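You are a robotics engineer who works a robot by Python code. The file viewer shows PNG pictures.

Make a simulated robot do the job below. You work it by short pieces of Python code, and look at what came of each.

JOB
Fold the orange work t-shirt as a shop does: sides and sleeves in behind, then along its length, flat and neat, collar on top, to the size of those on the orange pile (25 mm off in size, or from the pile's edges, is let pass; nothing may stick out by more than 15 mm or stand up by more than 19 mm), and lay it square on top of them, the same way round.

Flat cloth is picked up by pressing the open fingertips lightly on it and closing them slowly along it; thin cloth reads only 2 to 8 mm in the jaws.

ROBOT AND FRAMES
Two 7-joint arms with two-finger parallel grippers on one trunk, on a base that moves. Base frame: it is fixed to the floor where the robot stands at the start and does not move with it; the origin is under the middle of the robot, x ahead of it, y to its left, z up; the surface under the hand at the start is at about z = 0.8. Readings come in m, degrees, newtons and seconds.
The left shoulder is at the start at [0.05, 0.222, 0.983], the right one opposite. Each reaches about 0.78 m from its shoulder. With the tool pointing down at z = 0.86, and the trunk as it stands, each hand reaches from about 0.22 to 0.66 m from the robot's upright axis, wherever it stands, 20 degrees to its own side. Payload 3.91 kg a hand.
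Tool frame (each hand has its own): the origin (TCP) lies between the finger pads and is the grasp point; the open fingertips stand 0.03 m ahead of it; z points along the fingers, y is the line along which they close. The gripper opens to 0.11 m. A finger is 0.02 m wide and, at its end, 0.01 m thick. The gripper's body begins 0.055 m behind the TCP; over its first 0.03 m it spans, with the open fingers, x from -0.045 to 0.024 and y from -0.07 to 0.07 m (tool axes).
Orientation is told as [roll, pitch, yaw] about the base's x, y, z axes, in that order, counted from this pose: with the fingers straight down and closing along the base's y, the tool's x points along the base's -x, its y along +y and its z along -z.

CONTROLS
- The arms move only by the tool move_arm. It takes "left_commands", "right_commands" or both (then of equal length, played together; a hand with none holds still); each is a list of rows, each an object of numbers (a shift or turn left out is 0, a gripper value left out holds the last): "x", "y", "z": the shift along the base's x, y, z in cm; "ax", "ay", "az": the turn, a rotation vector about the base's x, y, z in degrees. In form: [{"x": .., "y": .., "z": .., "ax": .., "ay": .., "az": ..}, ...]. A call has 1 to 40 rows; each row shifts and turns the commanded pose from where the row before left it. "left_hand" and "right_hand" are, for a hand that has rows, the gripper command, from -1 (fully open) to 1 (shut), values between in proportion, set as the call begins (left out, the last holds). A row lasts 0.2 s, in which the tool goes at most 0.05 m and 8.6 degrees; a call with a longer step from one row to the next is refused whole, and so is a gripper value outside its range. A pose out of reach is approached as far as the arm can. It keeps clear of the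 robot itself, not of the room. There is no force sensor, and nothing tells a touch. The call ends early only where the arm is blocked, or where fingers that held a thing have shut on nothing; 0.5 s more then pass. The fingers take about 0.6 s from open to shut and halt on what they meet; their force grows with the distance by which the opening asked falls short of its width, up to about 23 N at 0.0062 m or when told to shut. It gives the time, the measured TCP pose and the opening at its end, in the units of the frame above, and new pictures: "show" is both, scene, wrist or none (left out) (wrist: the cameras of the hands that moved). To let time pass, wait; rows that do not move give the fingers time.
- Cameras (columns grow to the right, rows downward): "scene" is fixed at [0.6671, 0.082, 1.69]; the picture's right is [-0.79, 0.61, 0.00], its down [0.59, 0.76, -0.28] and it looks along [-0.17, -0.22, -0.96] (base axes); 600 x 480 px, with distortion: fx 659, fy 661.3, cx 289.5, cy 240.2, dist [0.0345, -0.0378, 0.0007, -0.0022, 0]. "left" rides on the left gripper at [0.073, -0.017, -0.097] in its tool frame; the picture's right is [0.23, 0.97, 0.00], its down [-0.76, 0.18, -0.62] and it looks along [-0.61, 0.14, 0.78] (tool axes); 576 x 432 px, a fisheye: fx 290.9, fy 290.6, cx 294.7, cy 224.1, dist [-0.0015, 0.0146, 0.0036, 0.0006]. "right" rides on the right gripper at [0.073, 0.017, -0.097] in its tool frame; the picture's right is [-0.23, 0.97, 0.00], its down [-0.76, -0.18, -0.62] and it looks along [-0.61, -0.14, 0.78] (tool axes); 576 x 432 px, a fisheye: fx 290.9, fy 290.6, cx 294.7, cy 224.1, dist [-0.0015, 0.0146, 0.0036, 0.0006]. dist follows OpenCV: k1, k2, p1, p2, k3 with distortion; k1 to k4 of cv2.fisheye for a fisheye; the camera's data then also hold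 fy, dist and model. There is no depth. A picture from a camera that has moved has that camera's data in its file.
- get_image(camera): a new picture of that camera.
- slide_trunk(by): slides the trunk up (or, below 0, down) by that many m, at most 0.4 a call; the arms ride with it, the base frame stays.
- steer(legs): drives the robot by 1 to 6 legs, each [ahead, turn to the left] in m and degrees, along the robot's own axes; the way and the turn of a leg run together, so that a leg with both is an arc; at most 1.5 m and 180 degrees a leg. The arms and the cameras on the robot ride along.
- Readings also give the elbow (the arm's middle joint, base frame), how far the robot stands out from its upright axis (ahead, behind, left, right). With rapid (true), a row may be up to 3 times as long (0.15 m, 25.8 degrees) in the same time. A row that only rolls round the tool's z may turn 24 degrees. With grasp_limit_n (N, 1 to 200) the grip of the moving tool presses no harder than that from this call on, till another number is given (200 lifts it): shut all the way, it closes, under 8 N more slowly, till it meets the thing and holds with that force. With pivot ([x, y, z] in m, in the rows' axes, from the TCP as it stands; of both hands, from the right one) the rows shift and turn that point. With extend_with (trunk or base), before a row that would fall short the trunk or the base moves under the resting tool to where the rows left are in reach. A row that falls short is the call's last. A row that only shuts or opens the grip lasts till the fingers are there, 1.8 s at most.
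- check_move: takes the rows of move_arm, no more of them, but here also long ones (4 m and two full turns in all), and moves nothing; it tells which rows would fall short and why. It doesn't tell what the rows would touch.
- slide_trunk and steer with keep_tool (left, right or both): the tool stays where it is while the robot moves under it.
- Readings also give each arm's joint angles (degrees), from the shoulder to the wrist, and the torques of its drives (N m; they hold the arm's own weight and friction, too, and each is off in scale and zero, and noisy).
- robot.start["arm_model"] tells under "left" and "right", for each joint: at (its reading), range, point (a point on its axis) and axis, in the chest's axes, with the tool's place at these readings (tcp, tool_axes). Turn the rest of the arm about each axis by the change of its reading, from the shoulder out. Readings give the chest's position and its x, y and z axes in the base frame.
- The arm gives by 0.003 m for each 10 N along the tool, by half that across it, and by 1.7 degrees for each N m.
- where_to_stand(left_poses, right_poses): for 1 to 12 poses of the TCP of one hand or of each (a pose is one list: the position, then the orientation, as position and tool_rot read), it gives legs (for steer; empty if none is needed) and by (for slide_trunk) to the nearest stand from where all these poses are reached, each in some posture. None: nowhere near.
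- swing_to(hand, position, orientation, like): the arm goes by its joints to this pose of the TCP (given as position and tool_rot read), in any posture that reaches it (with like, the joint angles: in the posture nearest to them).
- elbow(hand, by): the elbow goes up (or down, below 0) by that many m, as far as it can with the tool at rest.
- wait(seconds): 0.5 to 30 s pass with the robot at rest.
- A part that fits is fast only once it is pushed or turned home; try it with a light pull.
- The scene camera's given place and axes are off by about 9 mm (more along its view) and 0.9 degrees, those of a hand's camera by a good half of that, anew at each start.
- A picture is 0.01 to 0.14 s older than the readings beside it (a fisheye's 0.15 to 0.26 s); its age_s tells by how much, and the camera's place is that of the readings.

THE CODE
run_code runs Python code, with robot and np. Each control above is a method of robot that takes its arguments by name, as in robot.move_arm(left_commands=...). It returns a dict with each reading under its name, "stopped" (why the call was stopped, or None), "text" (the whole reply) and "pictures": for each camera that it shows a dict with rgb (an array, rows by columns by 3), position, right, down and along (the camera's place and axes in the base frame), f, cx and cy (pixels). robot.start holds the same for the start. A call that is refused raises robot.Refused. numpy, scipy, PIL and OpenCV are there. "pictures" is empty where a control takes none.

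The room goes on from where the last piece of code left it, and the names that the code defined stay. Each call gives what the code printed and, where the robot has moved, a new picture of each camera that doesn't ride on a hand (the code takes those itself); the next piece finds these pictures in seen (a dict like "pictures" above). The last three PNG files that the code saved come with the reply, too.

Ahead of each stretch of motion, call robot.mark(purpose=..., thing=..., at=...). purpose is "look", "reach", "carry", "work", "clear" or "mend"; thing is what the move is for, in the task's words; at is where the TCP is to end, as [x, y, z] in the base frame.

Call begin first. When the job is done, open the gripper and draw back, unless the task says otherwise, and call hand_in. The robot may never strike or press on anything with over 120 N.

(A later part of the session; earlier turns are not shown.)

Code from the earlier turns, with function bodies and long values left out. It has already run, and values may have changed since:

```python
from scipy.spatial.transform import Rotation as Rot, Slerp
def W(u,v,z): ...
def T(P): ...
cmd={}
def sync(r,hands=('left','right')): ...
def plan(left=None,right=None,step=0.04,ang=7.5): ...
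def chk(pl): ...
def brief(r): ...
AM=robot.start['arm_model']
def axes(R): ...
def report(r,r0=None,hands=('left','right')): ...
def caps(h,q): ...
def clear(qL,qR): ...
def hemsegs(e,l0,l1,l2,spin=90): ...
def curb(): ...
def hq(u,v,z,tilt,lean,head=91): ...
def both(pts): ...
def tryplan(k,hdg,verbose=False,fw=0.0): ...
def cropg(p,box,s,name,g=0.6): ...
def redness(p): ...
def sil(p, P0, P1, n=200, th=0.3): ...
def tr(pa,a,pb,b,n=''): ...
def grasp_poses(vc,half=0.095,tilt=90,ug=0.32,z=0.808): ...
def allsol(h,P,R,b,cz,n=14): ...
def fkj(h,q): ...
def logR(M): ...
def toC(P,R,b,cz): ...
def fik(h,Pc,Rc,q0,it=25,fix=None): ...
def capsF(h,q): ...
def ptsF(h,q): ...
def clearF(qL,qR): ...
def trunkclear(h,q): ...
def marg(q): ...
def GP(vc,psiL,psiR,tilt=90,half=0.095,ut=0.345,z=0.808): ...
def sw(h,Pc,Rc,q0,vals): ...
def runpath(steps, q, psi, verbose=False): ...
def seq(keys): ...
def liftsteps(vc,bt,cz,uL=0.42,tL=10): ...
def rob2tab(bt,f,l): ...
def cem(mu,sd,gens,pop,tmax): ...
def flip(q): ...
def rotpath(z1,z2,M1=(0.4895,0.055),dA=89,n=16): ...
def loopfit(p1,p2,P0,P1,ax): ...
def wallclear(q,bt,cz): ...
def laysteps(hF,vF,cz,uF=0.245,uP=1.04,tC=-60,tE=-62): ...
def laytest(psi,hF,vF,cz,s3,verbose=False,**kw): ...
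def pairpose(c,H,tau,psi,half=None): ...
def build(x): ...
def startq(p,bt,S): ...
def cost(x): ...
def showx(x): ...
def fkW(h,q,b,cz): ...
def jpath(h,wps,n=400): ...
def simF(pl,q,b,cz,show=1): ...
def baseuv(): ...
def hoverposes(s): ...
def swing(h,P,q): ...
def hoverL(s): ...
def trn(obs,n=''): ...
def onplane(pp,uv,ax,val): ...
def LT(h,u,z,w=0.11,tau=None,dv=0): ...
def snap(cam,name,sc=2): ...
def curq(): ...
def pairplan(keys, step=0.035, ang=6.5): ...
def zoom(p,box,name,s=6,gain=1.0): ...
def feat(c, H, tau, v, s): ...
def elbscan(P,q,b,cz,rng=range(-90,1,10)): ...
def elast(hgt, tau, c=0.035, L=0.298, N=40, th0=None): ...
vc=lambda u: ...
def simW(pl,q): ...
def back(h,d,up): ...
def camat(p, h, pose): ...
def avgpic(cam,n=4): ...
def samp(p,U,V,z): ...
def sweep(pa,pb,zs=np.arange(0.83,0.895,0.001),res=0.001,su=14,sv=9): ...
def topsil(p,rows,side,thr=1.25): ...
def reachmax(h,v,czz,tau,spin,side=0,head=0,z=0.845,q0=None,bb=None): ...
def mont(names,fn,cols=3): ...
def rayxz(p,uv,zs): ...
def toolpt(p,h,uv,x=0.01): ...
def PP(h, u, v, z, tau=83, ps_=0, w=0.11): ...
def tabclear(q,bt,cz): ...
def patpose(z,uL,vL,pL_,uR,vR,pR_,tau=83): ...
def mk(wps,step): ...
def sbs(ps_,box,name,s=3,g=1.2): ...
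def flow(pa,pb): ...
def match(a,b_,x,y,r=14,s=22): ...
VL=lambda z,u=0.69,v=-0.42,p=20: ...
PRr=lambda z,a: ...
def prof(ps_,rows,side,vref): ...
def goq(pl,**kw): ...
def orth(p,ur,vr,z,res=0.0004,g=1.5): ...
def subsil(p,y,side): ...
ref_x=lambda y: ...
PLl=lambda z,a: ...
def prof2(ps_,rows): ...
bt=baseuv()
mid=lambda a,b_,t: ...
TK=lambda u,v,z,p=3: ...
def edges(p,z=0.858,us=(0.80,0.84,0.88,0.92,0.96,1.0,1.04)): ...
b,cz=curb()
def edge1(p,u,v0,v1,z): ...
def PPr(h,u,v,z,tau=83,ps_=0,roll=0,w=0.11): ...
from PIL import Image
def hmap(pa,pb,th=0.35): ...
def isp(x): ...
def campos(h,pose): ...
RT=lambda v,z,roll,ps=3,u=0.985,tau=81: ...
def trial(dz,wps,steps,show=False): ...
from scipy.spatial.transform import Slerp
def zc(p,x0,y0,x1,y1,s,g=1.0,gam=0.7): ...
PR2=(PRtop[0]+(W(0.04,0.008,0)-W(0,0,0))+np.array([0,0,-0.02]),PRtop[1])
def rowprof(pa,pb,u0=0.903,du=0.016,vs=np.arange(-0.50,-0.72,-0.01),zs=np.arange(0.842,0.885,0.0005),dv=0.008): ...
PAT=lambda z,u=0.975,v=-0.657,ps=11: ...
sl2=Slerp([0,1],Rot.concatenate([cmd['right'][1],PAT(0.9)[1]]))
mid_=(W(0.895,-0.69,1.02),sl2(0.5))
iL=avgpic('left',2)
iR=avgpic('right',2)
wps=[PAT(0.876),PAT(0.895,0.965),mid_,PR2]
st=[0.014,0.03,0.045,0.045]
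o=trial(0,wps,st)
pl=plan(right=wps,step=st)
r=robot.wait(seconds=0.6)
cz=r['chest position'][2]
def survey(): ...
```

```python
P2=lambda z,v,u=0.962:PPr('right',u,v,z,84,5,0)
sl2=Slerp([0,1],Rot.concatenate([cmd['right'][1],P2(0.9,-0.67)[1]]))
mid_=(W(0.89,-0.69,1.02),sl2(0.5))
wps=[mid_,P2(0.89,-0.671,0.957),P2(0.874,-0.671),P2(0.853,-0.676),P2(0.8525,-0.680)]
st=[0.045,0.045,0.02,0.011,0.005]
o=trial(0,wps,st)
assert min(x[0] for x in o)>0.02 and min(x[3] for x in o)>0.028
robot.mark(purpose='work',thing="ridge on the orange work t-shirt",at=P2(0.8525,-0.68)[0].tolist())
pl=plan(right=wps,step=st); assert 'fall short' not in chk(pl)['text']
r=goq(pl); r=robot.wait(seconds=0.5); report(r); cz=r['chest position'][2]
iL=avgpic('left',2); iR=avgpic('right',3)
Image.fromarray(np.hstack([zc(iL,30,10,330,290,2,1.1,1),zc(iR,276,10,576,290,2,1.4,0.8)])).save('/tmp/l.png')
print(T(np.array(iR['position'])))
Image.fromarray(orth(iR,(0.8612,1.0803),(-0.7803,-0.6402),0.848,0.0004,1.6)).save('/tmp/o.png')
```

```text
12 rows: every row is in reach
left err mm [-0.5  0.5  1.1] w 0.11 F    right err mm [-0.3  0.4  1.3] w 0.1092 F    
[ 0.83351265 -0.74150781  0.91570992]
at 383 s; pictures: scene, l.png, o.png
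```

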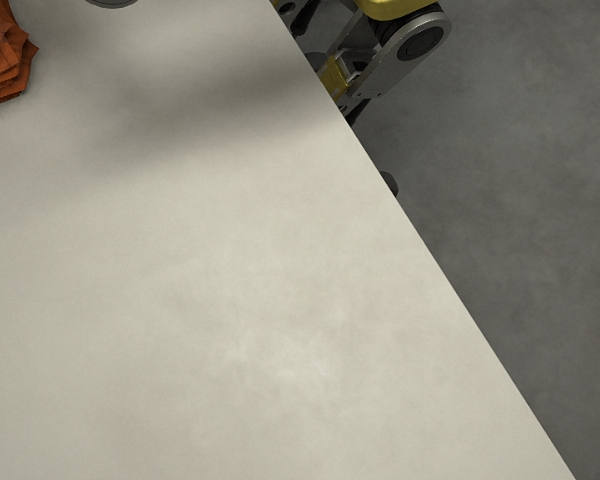

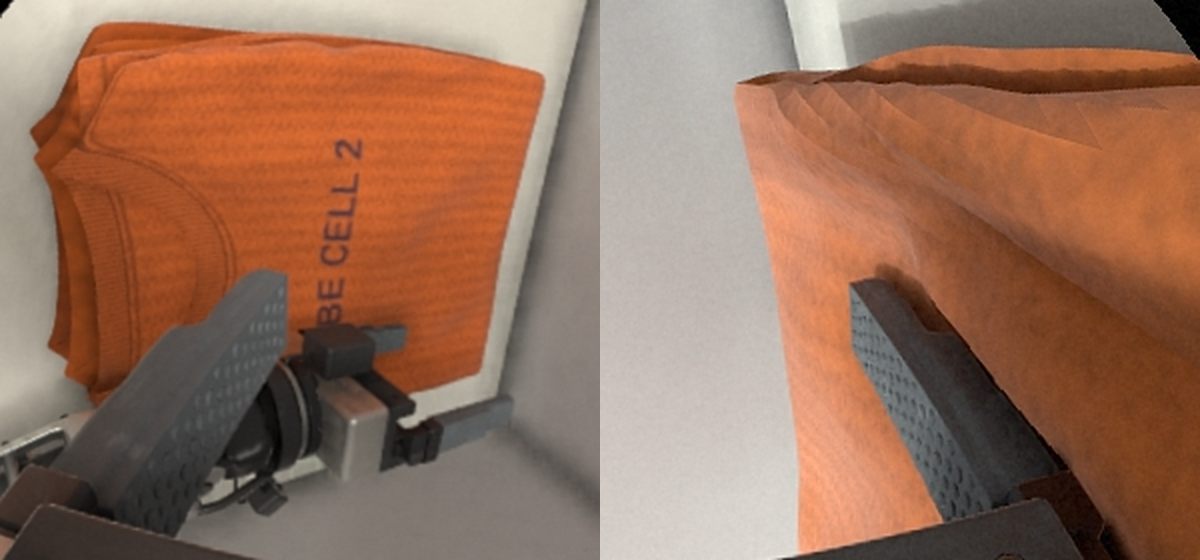

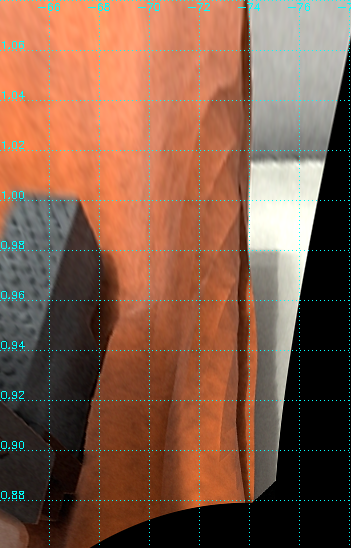

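```python
robot.mark(purpose='clear',thing="orange work t-shirt",at=PR2[0].tolist())
wps=[P2(0.876,-0.680),P2(0.895,-0.68,0.955),mid_,PR2]; st=[0.012,0.03,0.045,0.045]
o=trial(0,wps,st)
assert min(x[0] for x in o)>0.02 and min(x[3] for x in o)>0.028
pl=plan(right=wps,step=st); assert 'fall short' not in chk(pl)['text']
r=goq(pl); r=robot.wait(seconds=0.6); report(r); cz=r['chest position'][2]; print(tabclear(curq(),bt,cz))
pL6,pR6=survey()
```

```text
11 rows: every row is in reach
left err mm [-0.3  0.3  1. ] w 0.11 F    right err mm [0.2 0.5 0.9] w 0.1097 F    
{'left': (0.27, 0.269), 'right': (0.04, 0.211)}
0.76 -0.4445 -0.7333 0.2888
0.78 -0.4461 -0.7336 0.2875
0.8 -0.4483 -0.7327 0.2844
0.82 -0.4499 -0.7356 0.2857
0.84 -0.4505 -0.738 0.2875
0.86 -0.4499 -0.7394 0.2895
0.88 -0.4499 -0.7406 0.2907
0.9 -0.4499 -0.7409 0.291
0.92 -0.4502 -0.7409 0.2907
0.94 -0.4502 -0.7415 0.2913
0.96 -0.4507 -0.7391 0.2884
0.98 -0.4515 -0.7371 0.2855
1.0 -0.4524 -0.738 0.2856
1.02 -0.4537 -0.7385 0.2848
1.04 -0.4542 -0.7391 0.2849
1.06 -0.4556 -0.7377 0.2821
[31. 50. 60. 65. 87. 95.]
[(-0.5, 57.0), (-0.51, 60.0), (-0.52, 63.5), (-0.53, 64.0), (-0.54, 62.0), (-0.55, 61.0), (-0.56, 78.0), (-0.57, 59.5), (-0.58, 58.5), (-0.59, 57.0), (-0.6, 54.0), (-0.61, 51.5), (-0.62, 50.0), (-0.63, 51.5), (-0.64, 56.5), (-0.65, 82.0), (-0.66, 85.0), (-0.67, 63.5), (-0.68, 66.5), (-0.69, 69.5), (-0.7, 81.5)]
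at 387 s; pictures: scene, o.png, h.png
```

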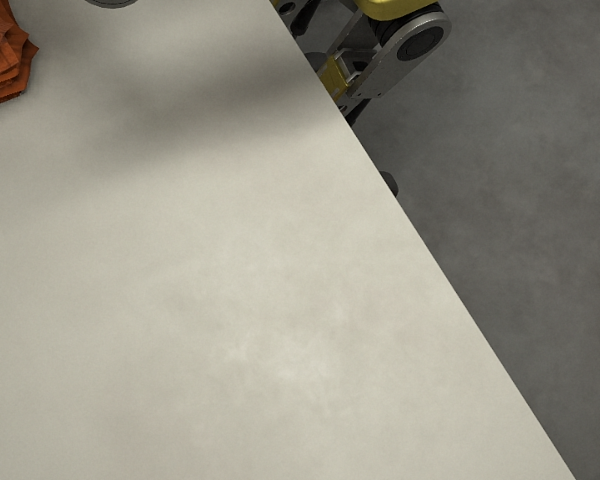

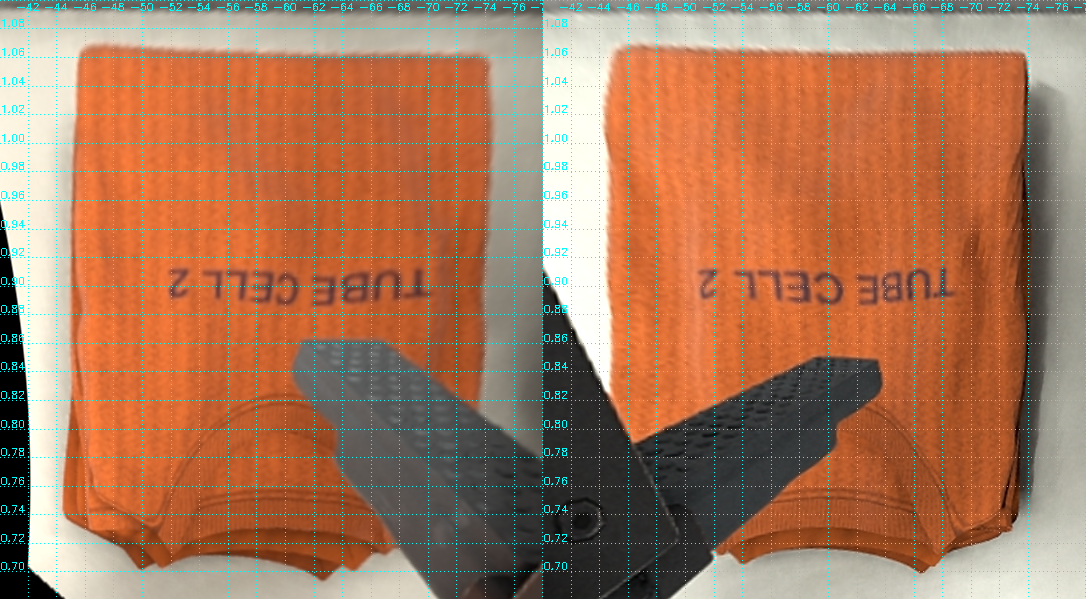

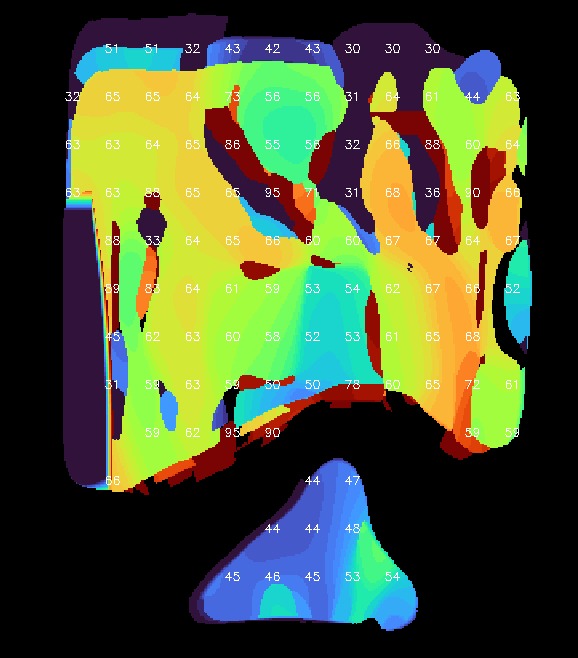

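```python
pa=avgpic('left',12); pb=avgpic('right',12)
for u0 in (0.83,0.86,0.88,0.90,0.92,0.945,0.97,1.0):
    print(u0,[(float(x[0]),float(x[1]),float(x[3])) for x in rowprof(pa,pb,u0=u0,du=0.014,vs=np.arange(-0.655,-0.721,-0.01),zs=np.arange(0.855,0.878,0.0005),dv=0.007)])
a=orth(pa,(0.7812,1.0203),(-0.7603,-0.6002),0.868,0.0004,1.4); b_=orth(pb,(0.7812,1.0203),(-0.7603,-0.6002),0.868,0.0004,1.4)
Image.fromarray(np.hstack([a,b_])).save('/tmp/o.png')
Image.fromarray(np.hstack([zc(pa,30,10,330,280,2,1.1,1),zc(pb,230,40,530,310,2,1.3,1)])).save('/tmp/l.png')
```

```text
0.83 [(-0.655, 78.0, 0.28), (-0.665, 77.5, 0.4), (-0.675, 76.0, 0.56), (-0.685, 77.5, 0.64), (-0.695, 78.0, 0.23), (-0.705, 78.0, 0.12), (-0.715, 55.0, 0.29)]
0.86 [(-0.655, 78.0, 0.62), (-0.665, 55.0, 0.52), (-0.675, 78.0, 0.6), (-0.685, 68.0, 0.84), (-0.695, 67.0, 0.81), (-0.705, 63.0, 0.62), (-0.715, 60.5, 0.54)]
0.88 [(-0.655, 60.0, 0.97), (-0.665, 62.0, 0.97), (-0.675, 65.0, 0.94), (-0.685, 68.0, 0.94), (-0.695, 69.0, 0.73), (-0.705, 64.0, 0.37), (-0.715, 61.0, 0.52)]
0.9 [(-0.655, 61.0, 0.89), (-0.665, 62.5, 0.9), (-0.675, 65.0, 0.94), (-0.685, 68.5, 0.93), (-0.695, 68.5, 0.64), (-0.705, 78.0, 0.4), (-0.715, 77.0, 0.61)]
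0.92 [(-0.655, 63.0, 0.93), (-0.665, 63.0, 0.91), (-0.675, 64.0, 0.83), (-0.685, 69.5, 0.83), (-0.695, 70.0, 0.77), (-0.705, 76.0, 0.76), (-0.715, 61.5, 0.62)]
0.945 [(-0.655, 72.5, 0.48), (-0.665, 68.0, 0.52), (-0.675, 69.0, 0.42), (-0.685, 55.0, 0.42), (-0.695, 63.5, 0.83), (-0.705, 59.0, 0.85), (-0.715, 68.5, 0.86)]
0.97 [(-0.655, 68.5, 0.68), (-0.665, 68.0, 0.51), (-0.675, 58.0, 0.6), (-0.685, 78.0, 0.64), (-0.695, 78.0, 0.6), (-0.705, 63.0, 0.46), (-0.715, 66.5, 0.37)]
1.0 [(-0.655, 69.5, 0.67), (-0.665, 68.0, 0.67), (-0.675, 66.0, 0.53), (-0.685, 62.5, 0.59), (-0.695, 60.0, 0.67), (-0.705, 60.5, 0.79), (-0.715, 63.5, 0.71)]
at 387 s; pictures: o.png, l.png
```

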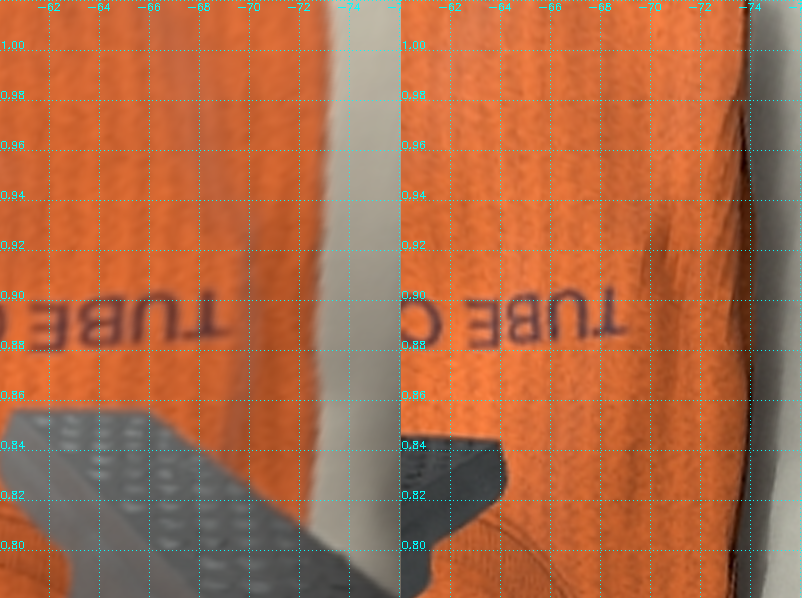

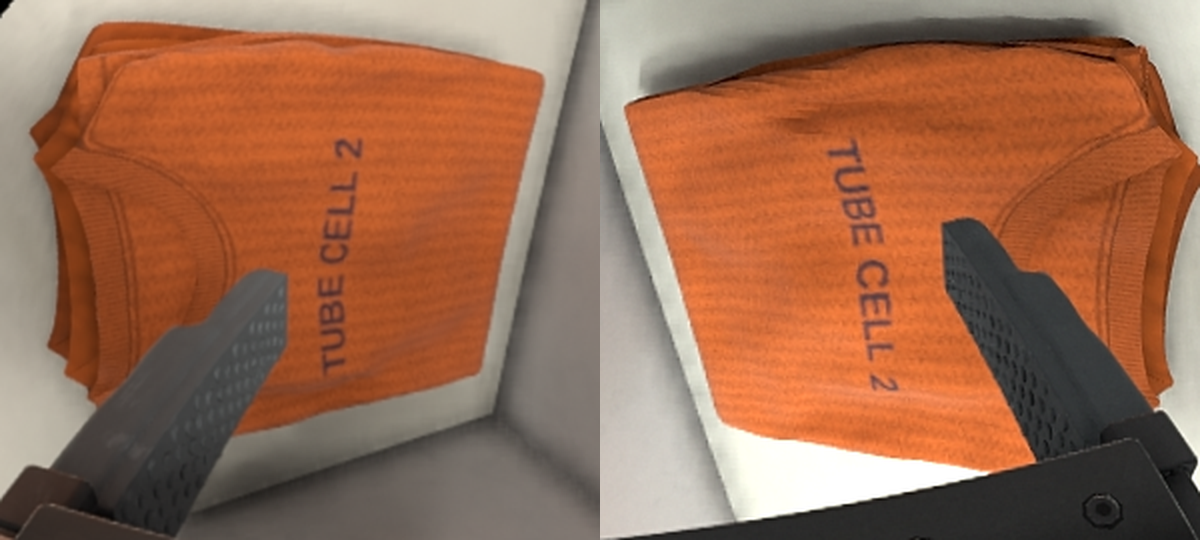

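```python
a_=np.radians(b[2]); d=-0.22*np.array([np.cos(a_),np.sin(a_),0])
robot.mark(purpose='clear',thing="orange work t-shirt on the pile",at=(cmd['right'][0]+d).tolist())
r=robot.steer(legs=[[-0.22,0]]); sync(r); brief(r)
r=robot.wait(seconds=1.0)
fa=avgpic('left',3); fb=avgpic('right',3)
Image.fromarray(np.hstack([fa['rgb'],fb['rgb']]).astype(np.uint8)).resize((1728,648),Image.LANCZOS).save('/tmp/l.png')
Image.fromarray(np.hstack([orth(p_,(0.6812,1.1003),(-0.7803,-0.4002),0.858,0.0007,1.3) for p_ in (fa,fb)])).save('/tmp/o.png')
```

```text
t 388.2 stopped None base [-0.0555, -0.3884, -14.7] chest z 1.1193
  left uvz [ 0.5669 -0.4982  1.1534] rot [42.0, 3.1, -97.8] w 0.11 q [100.1, -4.9, -67.8, 63.5, 47.4, -101.4, -27.1] tq [9.66, 2.14, 5.44, 0.29, -0.51, 0.5, -0.07]
  right uvz [ 0.6045 -0.6628  1.0876] rot [-32.3, 6.7, 75.9] w 0.1097 q [76.0, 17.5, -35.2, 73.4, 31.3, -105.2, -68.5] tq [14.29, 0.54, 4.61, 3.16, -0.39, 0.47, -0.06]
at 389 s; pictures: scene, l.png, o.png
```

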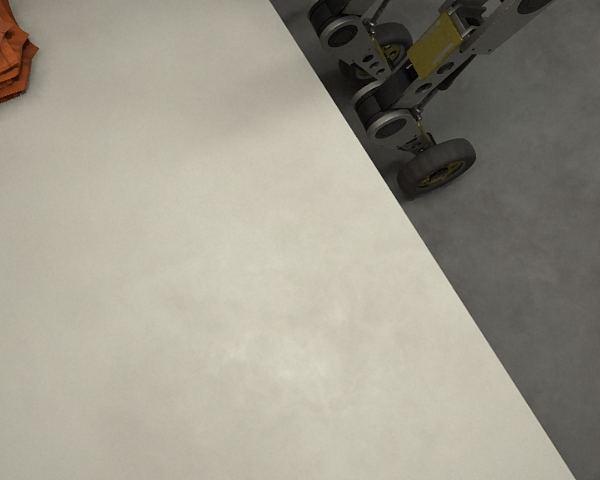

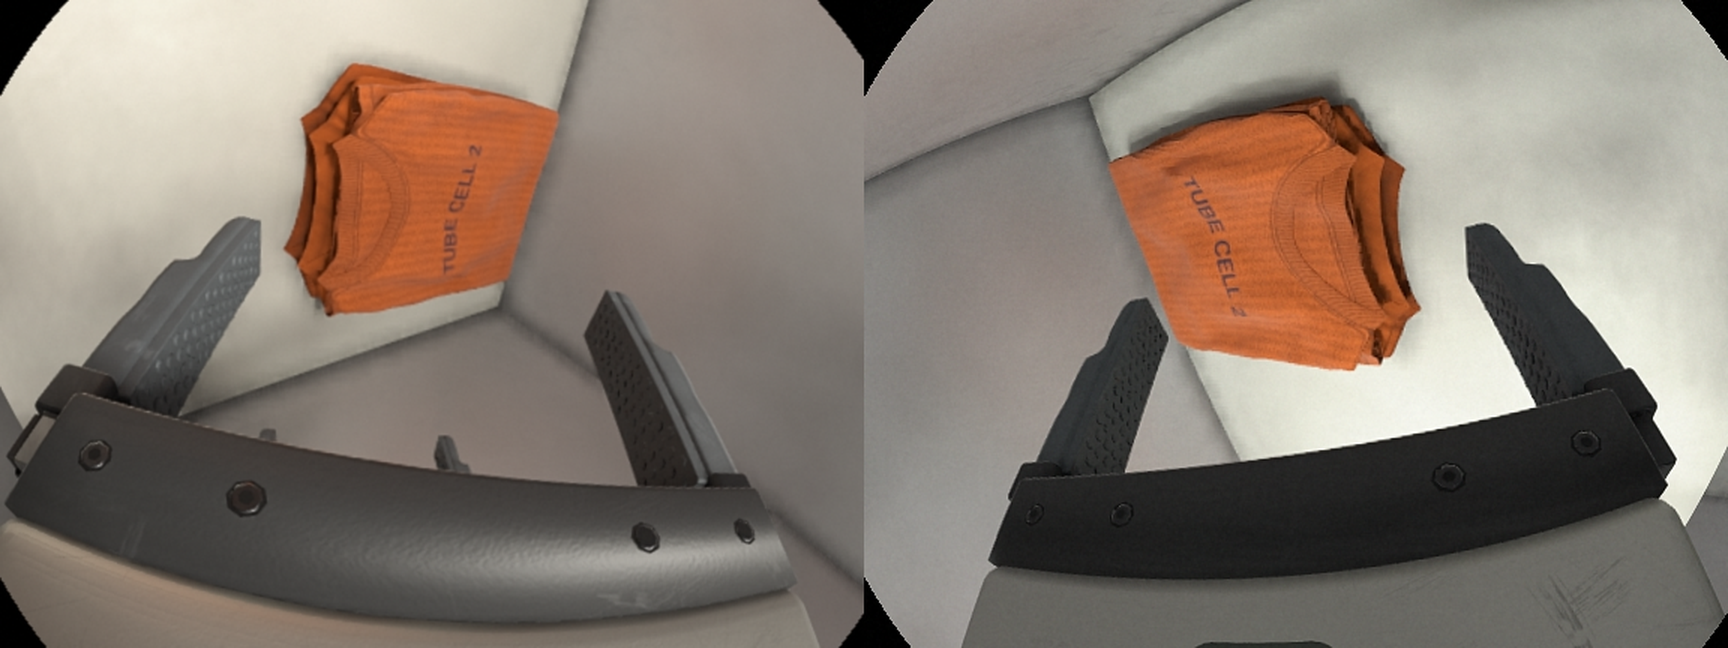

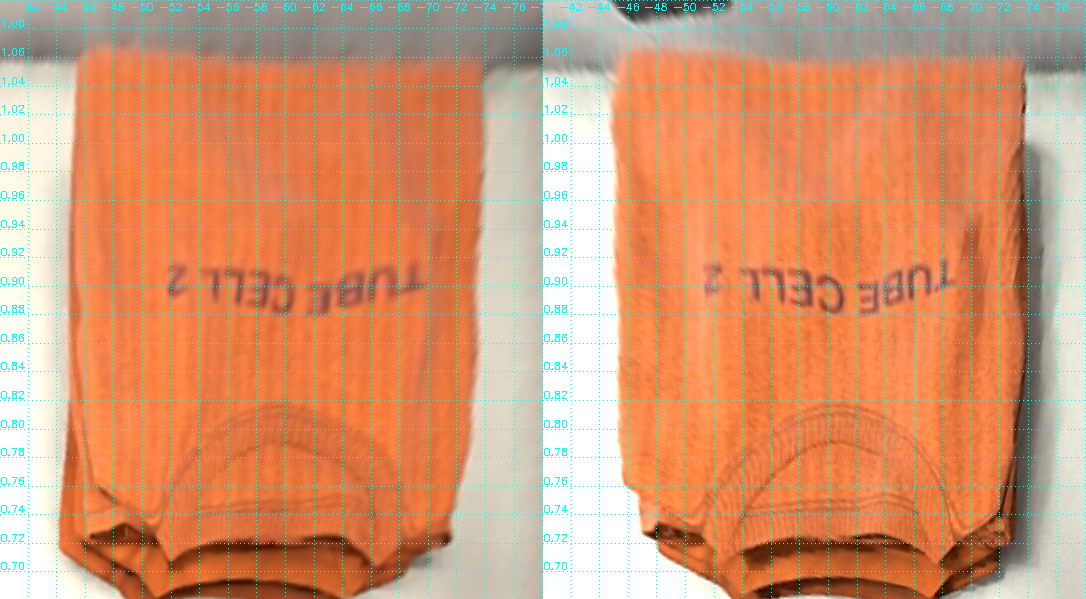

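Request:
hand_in()

```text
Handed in.
```

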